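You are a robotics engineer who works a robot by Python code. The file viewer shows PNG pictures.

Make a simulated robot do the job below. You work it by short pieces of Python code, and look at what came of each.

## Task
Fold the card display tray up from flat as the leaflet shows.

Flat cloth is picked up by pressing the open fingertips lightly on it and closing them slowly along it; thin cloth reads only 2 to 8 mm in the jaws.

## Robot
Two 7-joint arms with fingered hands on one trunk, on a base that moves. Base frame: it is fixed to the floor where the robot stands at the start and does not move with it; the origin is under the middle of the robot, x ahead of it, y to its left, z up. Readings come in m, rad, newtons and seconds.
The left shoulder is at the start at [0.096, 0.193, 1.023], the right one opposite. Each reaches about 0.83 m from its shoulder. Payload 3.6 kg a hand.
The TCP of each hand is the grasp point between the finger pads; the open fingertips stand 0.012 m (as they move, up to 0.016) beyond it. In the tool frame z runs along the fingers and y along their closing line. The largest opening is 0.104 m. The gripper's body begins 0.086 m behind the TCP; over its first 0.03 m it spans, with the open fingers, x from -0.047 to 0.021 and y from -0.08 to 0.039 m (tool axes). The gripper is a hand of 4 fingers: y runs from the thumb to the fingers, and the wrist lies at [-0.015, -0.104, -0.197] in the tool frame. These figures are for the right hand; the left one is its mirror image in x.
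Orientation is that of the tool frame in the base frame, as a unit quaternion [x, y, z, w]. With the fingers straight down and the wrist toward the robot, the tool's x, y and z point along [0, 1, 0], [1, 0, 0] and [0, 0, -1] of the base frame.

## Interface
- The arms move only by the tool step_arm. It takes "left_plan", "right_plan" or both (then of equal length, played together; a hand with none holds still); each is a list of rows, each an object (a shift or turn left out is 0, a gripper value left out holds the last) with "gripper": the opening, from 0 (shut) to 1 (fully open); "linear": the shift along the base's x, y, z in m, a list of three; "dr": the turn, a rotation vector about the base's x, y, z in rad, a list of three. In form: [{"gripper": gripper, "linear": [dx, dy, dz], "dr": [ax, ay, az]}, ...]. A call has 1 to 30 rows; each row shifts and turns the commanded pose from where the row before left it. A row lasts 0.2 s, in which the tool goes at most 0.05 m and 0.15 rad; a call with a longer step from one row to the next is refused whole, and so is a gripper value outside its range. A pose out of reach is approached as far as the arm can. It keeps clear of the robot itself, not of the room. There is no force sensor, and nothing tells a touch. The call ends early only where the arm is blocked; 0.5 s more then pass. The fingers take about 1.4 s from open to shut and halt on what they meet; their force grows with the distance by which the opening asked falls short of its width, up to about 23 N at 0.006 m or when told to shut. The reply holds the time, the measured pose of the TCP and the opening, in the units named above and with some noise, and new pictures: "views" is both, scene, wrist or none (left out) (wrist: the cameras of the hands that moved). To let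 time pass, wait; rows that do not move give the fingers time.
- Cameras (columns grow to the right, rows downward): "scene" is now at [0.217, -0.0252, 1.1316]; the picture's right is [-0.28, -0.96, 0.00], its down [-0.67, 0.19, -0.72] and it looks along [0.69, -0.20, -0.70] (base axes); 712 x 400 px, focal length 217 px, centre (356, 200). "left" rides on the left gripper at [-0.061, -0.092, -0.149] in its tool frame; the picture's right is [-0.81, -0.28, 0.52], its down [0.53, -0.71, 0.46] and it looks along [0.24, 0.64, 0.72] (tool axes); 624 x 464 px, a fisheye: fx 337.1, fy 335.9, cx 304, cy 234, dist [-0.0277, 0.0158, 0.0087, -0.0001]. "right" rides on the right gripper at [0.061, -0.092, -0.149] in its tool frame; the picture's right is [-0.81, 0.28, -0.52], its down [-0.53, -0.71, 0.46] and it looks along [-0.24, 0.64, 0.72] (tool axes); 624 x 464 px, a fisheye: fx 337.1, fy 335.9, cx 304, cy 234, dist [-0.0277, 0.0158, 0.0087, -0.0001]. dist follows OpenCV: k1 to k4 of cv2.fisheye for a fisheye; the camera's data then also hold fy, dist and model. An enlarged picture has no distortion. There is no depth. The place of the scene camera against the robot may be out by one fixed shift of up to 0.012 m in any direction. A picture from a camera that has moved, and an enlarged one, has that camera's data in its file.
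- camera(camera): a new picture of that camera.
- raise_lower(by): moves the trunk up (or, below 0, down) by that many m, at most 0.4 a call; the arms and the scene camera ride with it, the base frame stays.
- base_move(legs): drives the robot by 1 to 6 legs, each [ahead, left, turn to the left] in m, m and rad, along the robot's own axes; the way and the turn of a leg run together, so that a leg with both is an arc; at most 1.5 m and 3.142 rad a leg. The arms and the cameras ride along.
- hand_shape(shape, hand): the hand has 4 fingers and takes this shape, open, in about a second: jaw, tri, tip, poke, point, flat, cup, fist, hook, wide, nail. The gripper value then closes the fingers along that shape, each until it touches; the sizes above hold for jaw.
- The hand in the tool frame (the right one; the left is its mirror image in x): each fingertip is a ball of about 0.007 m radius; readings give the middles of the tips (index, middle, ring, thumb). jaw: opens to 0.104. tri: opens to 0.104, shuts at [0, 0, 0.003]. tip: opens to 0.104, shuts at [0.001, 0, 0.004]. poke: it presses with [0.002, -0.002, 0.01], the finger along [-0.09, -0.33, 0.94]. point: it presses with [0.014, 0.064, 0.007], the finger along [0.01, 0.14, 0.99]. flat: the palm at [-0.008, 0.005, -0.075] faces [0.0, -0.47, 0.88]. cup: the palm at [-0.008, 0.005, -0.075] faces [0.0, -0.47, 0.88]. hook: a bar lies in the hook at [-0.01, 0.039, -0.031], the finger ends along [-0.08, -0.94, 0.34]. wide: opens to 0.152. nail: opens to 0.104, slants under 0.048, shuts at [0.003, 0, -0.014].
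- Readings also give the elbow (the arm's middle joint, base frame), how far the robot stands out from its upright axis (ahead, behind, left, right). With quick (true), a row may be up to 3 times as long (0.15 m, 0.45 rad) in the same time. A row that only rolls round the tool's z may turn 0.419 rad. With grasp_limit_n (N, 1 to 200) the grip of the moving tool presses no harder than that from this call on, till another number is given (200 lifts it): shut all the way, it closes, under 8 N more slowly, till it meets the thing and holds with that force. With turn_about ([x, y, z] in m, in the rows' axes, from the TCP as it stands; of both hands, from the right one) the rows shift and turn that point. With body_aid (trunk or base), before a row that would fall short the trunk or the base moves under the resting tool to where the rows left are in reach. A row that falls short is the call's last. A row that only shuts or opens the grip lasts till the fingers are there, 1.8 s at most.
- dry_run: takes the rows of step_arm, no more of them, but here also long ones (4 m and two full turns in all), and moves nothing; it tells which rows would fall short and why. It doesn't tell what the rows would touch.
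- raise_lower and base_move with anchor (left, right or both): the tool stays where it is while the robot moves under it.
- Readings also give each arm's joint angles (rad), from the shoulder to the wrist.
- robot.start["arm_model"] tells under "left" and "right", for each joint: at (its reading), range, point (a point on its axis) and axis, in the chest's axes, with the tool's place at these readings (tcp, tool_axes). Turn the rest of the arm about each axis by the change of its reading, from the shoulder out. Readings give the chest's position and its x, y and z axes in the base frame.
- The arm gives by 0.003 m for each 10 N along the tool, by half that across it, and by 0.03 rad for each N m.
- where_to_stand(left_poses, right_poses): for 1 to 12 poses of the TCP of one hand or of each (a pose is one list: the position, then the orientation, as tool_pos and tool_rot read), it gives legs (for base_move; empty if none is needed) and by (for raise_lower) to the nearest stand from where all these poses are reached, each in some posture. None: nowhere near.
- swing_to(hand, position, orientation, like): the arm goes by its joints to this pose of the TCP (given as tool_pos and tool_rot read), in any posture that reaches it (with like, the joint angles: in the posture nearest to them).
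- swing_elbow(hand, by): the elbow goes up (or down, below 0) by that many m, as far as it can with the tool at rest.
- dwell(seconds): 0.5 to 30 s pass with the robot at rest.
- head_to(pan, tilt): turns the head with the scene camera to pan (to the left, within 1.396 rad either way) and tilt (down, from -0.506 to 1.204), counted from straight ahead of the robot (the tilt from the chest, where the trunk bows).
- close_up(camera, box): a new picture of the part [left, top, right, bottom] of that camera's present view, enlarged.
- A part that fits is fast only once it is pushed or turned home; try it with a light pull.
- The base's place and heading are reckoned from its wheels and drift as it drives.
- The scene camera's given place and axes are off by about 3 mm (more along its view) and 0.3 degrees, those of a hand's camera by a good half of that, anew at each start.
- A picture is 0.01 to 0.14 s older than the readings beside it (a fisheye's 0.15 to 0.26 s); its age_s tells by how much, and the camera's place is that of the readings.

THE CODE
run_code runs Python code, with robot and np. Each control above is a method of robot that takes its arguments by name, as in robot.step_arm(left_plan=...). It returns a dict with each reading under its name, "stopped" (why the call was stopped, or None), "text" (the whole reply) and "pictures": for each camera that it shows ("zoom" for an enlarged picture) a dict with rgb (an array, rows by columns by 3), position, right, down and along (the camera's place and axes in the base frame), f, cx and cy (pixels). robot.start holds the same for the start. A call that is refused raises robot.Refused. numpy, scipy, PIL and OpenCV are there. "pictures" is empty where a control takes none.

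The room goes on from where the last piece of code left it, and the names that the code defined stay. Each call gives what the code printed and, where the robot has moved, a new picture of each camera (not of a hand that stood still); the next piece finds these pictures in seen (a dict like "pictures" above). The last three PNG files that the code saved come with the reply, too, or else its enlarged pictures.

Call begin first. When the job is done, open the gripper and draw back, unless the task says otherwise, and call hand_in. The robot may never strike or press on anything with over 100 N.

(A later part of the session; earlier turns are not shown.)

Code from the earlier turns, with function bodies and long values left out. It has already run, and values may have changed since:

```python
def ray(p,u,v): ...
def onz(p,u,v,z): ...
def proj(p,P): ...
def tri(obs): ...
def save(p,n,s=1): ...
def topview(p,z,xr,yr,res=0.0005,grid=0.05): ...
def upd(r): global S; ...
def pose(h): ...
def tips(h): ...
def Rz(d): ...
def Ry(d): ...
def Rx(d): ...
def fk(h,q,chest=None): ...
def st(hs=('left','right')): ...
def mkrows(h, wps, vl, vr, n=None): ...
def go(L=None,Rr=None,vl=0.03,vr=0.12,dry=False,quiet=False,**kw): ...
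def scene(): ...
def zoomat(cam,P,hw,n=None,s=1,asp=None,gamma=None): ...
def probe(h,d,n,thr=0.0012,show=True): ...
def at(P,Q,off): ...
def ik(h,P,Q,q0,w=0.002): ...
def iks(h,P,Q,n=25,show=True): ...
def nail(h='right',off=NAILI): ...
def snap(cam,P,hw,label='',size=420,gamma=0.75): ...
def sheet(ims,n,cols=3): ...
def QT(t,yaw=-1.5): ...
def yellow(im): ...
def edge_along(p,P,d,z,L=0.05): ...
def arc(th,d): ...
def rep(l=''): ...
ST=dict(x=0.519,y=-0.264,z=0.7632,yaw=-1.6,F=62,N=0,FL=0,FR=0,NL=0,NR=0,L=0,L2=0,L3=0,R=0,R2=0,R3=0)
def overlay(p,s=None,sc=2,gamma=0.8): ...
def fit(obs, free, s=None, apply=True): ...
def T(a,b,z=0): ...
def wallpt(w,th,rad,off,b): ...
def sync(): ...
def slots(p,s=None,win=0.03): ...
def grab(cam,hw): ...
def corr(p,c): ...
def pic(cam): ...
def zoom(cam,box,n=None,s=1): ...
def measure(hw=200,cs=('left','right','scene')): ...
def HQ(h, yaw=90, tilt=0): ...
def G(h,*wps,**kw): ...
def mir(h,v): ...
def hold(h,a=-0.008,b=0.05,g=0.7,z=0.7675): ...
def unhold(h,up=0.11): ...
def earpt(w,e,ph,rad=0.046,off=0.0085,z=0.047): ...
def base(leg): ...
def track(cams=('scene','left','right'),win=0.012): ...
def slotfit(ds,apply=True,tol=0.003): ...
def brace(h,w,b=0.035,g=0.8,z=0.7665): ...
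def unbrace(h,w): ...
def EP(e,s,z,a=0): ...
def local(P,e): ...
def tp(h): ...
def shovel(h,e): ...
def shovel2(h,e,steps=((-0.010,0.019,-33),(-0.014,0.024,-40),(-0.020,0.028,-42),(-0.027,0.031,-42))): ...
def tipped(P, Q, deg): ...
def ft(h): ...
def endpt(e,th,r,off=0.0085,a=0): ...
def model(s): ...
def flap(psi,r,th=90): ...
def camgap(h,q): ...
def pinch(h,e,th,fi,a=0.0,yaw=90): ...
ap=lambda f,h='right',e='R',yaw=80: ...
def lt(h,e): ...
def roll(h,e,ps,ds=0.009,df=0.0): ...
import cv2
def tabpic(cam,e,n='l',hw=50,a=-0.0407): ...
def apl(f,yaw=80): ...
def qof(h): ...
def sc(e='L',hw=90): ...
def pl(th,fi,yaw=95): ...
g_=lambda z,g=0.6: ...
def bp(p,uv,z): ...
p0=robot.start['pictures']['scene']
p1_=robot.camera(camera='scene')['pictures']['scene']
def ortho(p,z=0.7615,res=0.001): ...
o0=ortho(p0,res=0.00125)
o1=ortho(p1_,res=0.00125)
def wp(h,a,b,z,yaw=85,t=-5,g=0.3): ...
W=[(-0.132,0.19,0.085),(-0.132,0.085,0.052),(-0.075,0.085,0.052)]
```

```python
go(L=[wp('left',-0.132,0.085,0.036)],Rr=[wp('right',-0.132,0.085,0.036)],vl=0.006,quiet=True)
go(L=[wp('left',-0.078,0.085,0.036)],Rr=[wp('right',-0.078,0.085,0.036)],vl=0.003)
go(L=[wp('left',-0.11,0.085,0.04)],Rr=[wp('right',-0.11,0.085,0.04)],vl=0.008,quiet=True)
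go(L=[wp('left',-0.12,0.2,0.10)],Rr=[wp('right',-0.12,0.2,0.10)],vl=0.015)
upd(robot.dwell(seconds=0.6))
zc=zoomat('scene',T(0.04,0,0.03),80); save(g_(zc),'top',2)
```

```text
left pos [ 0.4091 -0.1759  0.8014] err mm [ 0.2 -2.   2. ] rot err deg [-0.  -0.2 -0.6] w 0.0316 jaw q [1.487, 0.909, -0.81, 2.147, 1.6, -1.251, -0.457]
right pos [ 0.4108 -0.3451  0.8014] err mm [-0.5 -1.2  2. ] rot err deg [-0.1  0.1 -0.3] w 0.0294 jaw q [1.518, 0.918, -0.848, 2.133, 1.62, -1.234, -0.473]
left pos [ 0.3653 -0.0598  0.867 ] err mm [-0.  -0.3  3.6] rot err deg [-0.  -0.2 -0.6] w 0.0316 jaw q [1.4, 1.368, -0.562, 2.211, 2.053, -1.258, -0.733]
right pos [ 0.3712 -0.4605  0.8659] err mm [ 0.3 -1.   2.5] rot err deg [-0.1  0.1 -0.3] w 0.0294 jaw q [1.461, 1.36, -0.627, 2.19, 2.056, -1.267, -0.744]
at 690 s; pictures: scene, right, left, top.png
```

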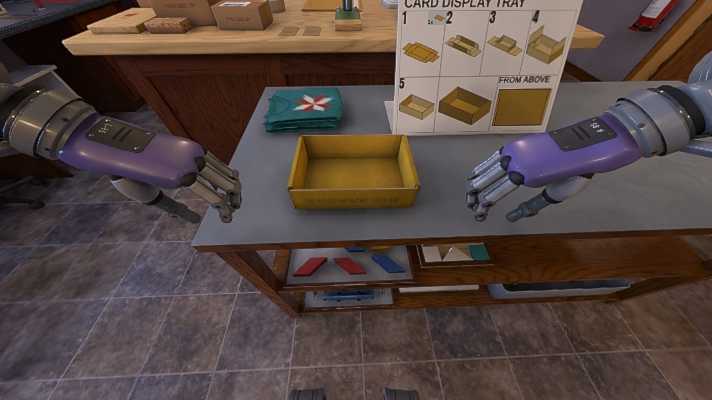

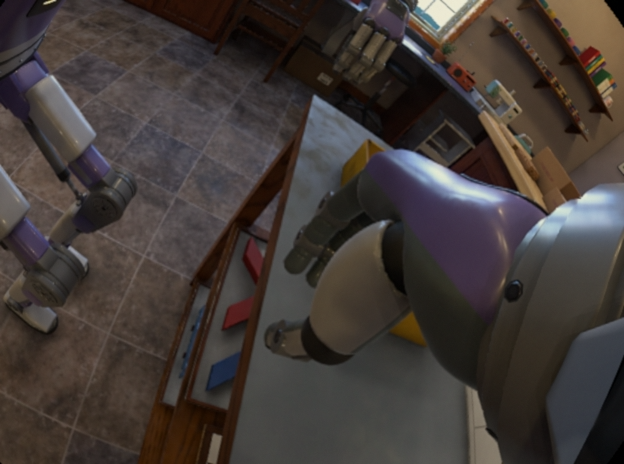

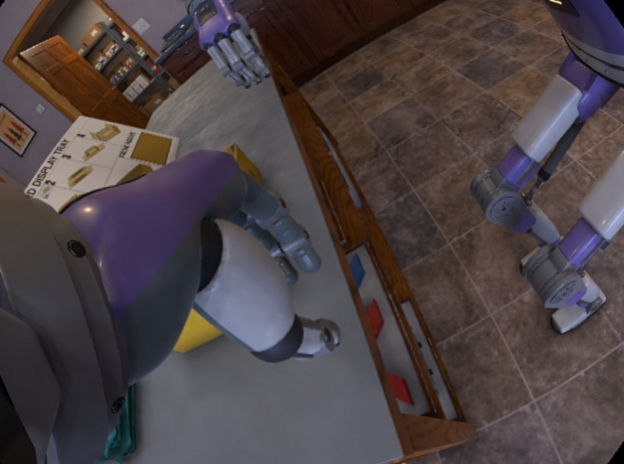

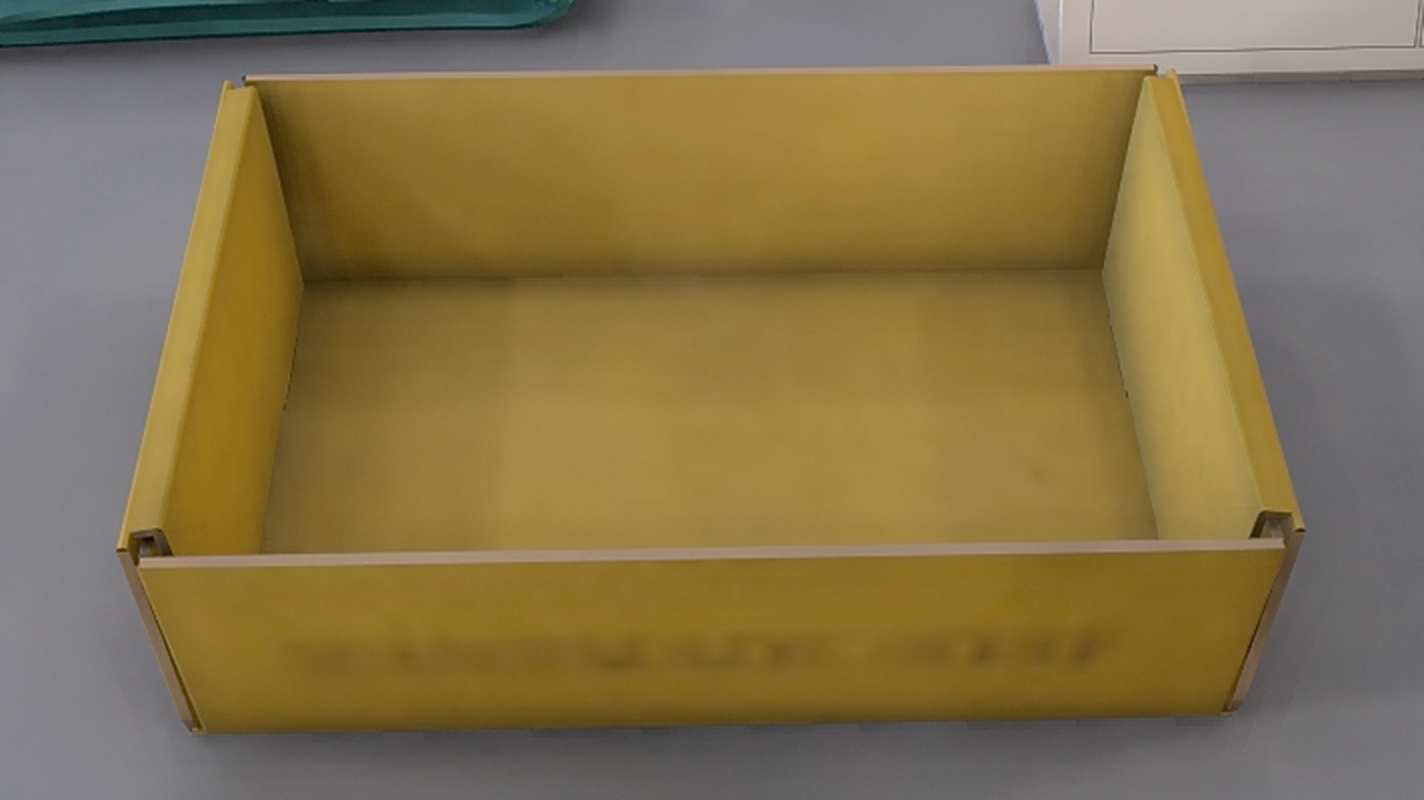

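```python
obs=[(zc,2,{'wNL':(140,564),'wNR':(1284,541),'wFL':(245,79),'wFR':(1155,69),'LN':(122,548),'RN':(1300,529),'LF':(229,84),'RF':(1171,73)})]
s=fit(obs,['x','y','yaw','F','N'])
go(L=[wp('left',-0.01,0.2,0.12,82,-5,0.5)],Rr=[wp('right',-0.01,0.2,0.12,82,-5,0.5)],vl=0.02)
print(camgap('left',qof('left'))[0],camgap('right',qof('right'))[0])
upd(robot.dwell(seconds=20))
zl=zoomat('left',T(0,-0.11,0.015),58); zr=zoomat('right',T(0,0.11,0.015),58)
save(np.hstack([g_(zl),g_(zr)]),'tabs')
```

```text
{'x': 0.5298, 'y': -0.2569, 'yaw': 1.7852, 'F': 86.0804, 'N': 86.5838} resid mm [-0.1 -0.4  0.   0.4 -0.   0.2 -0.  -0.2  0.1  0.3  0.1  0.1 -0.2 -0.2  0.2 -0.4]
left pos [ 0.5136 -0.0582  0.888 ] err mm [ 0.1 -0.9  4.6] rot err deg [ 0.   0.2 -0.5] w 0.051 jaw q [1.752, 0.913, -0.707, 1.621, 1.836, -1.546, -0.761]
right pos [ 0.5263 -0.4578  0.8853] err mm [ 0.3 -0.6  1.9] rot err deg [ 0.1  0.  -0.1] w 0.0502 jaw q [1.799, 0.871, -0.757, 1.534, 1.847, -1.564, -0.834]
0.058 0.054
at 712 s; pictures: scene, right, left, tabs.png
```

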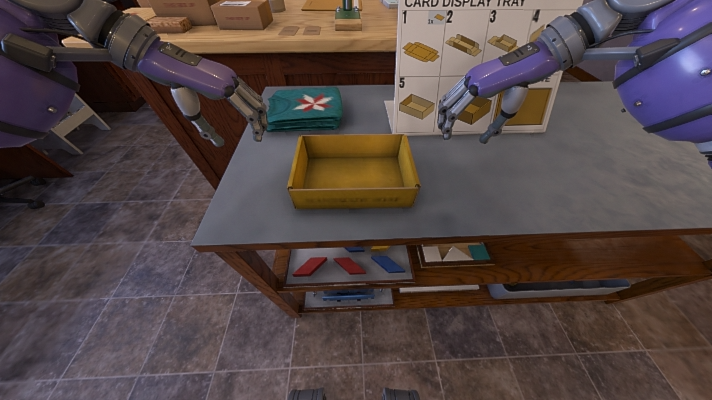

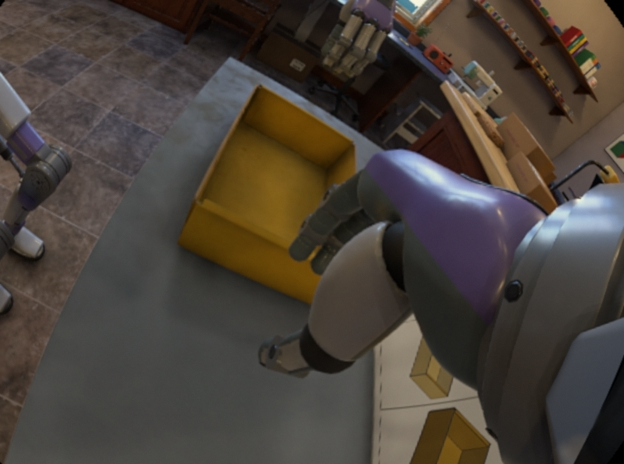

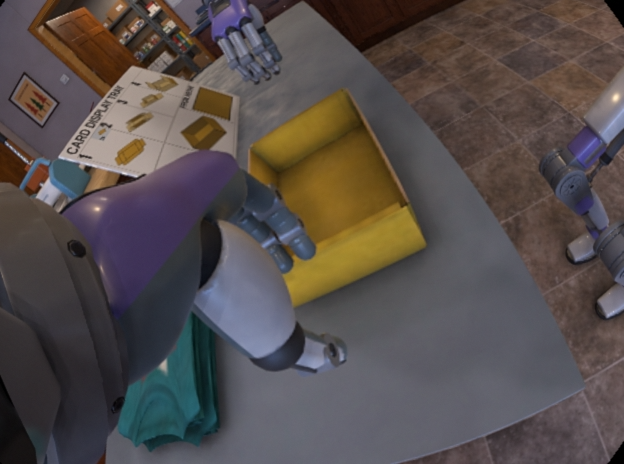

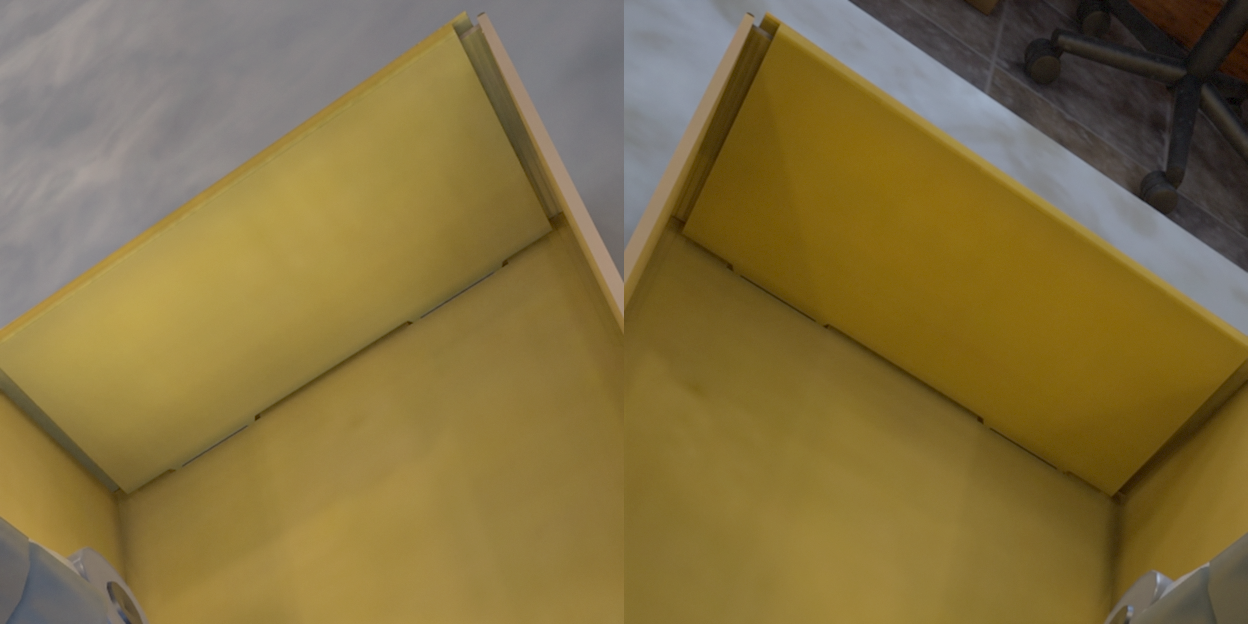

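```python
WL=[wp('left',-0.10,0.21,0.12,80,-10,0.5),wp('left',-0.16,0.26,0.12,70,-20,1.0)]
WR=[wp('right',-0.10,0.21,0.12,80,-10,0.5),wp('right',-0.16,0.26,0.12,70,-20,1.0)]
ok=True
for hh,Ws in (('left',WL),('right',WR)):
    q=qof(hh)
    for p in Ws:
        q,er,m=ik(hh,p[0],p[1],q); cg=camgap(hh,q)[0]; print(hh,np.round(p[0],3),round(er,4),round(m,2),cg); ok&=(cg>0.055 and er<0.002)
r=go(L=WL,Rr=WR,dry=True)
if ok and 'every row is in reach' in r['text']:
    go(L=WL,Rr=WR,vl=0.02,vr=0.08); upd(robot.dwell(seconds=2)); st()
    zc=zoomat('scene',T(0,0,0.03),110); save(g_(zc),'top',2)
```

```text
left [ 0.423 -0.05   0.883] 0.0 0.5 0.073
left [ 0.362 -0.002  0.883] 0.0001 0.31 0.083
right [ 0.436 -0.47   0.883] 0.0 0.58 0.068
right [ 0.378 -0.522  0.883] 0.0001 0.42 0.059
7 every row is in reach
left fingertips at the last pose, as now bent (base frame): [[0.367, -0.035, 0.895], [0.383, -0.029, 0.895], [0.399, -0.022, 0.899], [0.35, 0.026, 0.873]]
right fingertips at the last pose, as now bent (base frame): [[0.383, -0.491, 0.893], [0.399, -0.496, 0.893], [0.415, -0.503, 0.897], [0.369, -0.553, 0.872]]
left pos [ 0.3615 -0.0036  0.887 ] err mm [-0.2 -1.6  3.6] rot err deg [ 0.2 -0.2 -0.3] w 0.0981 jaw q [1.309, 1.902, -0.792, 2.194, 2.716, -0.813, -1.332]
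right pos [ 0.3776 -0.5225  0.8865] err mm [-0.3 -0.7  3.1] rot err deg [ 0.  -0.2 -0.4] w 0.103 jaw q [1.253, 1.82, -0.705, 2.1, 2.672, -0.901, -1.312]
left pos [ 0.3613 -0.0036  0.887 ] err mm [-0.4 -1.6  3.6] rot err deg [ 0.2 -0.1 -0.5] w 0.0981 jaw q [1.307, 1.901, -0.791, 2.194, 2.714, -0.815, -1.33]
right pos [ 0.3774 -0.5224  0.8864] err mm [-0.5 -0.6  3. ] rot err deg [-0.   0.  -0.4] w 0.103 jaw q [1.253, 1.819, -0.703, 2.1, 2.67, -0.902, -1.309]
at 717 s; pictures: scene, right, left, top.png
```

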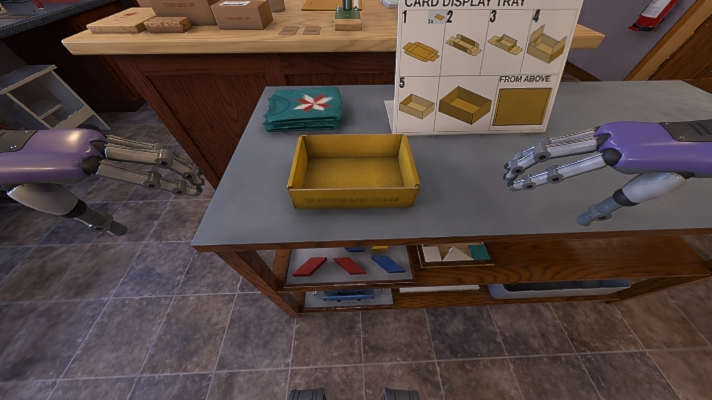

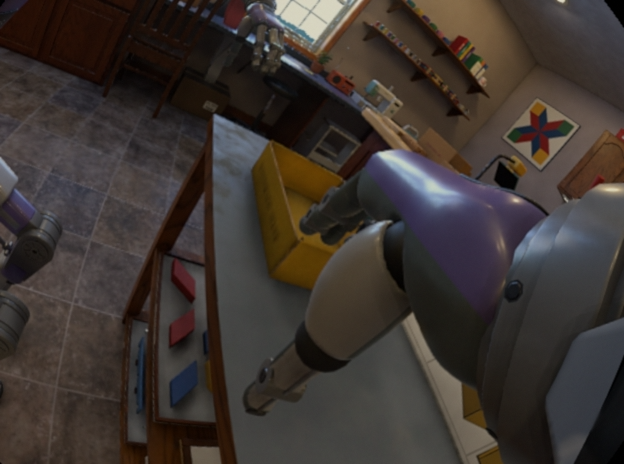

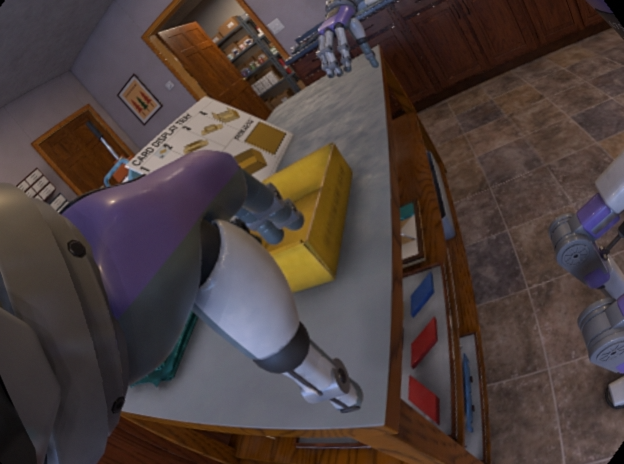

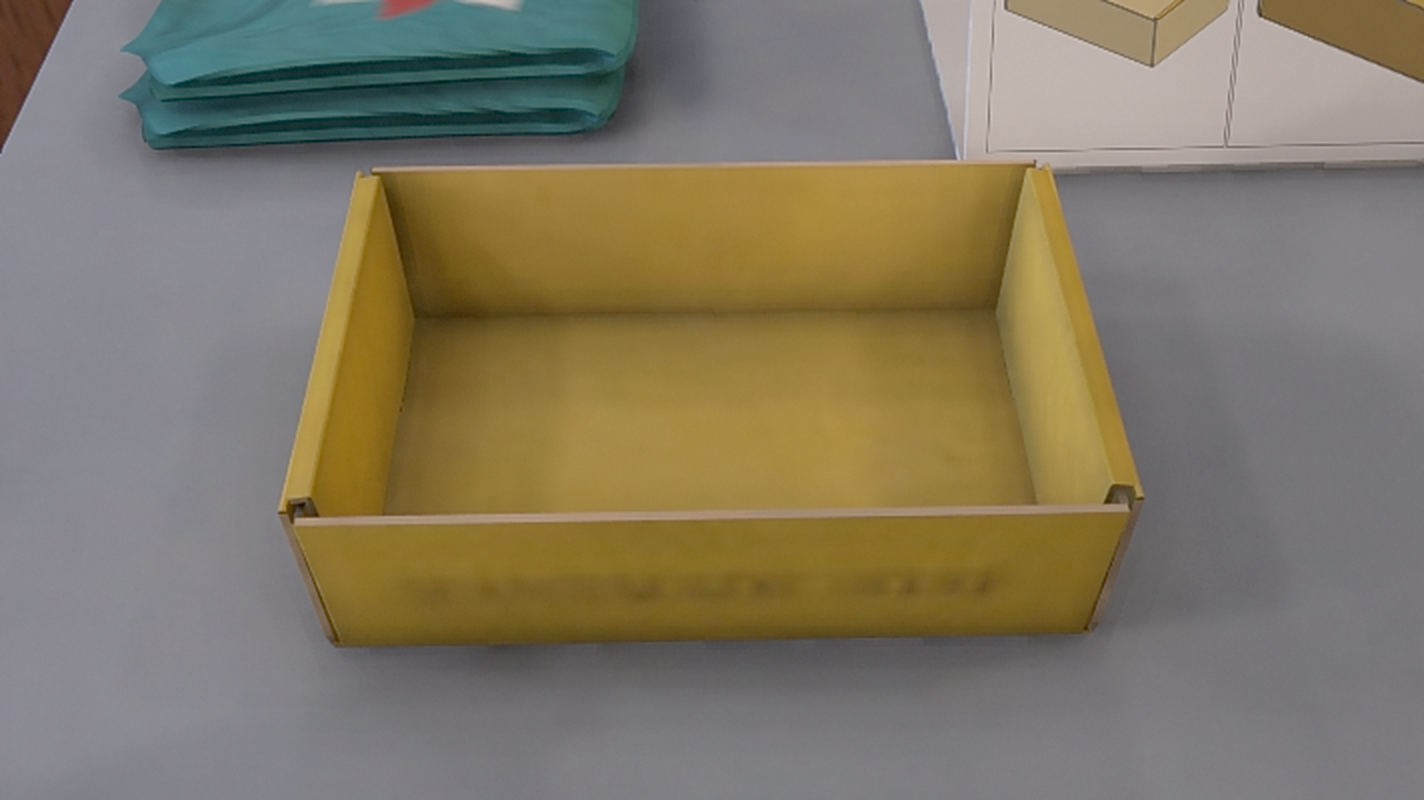

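Request:
hand_in()

```text
Handed in.
```

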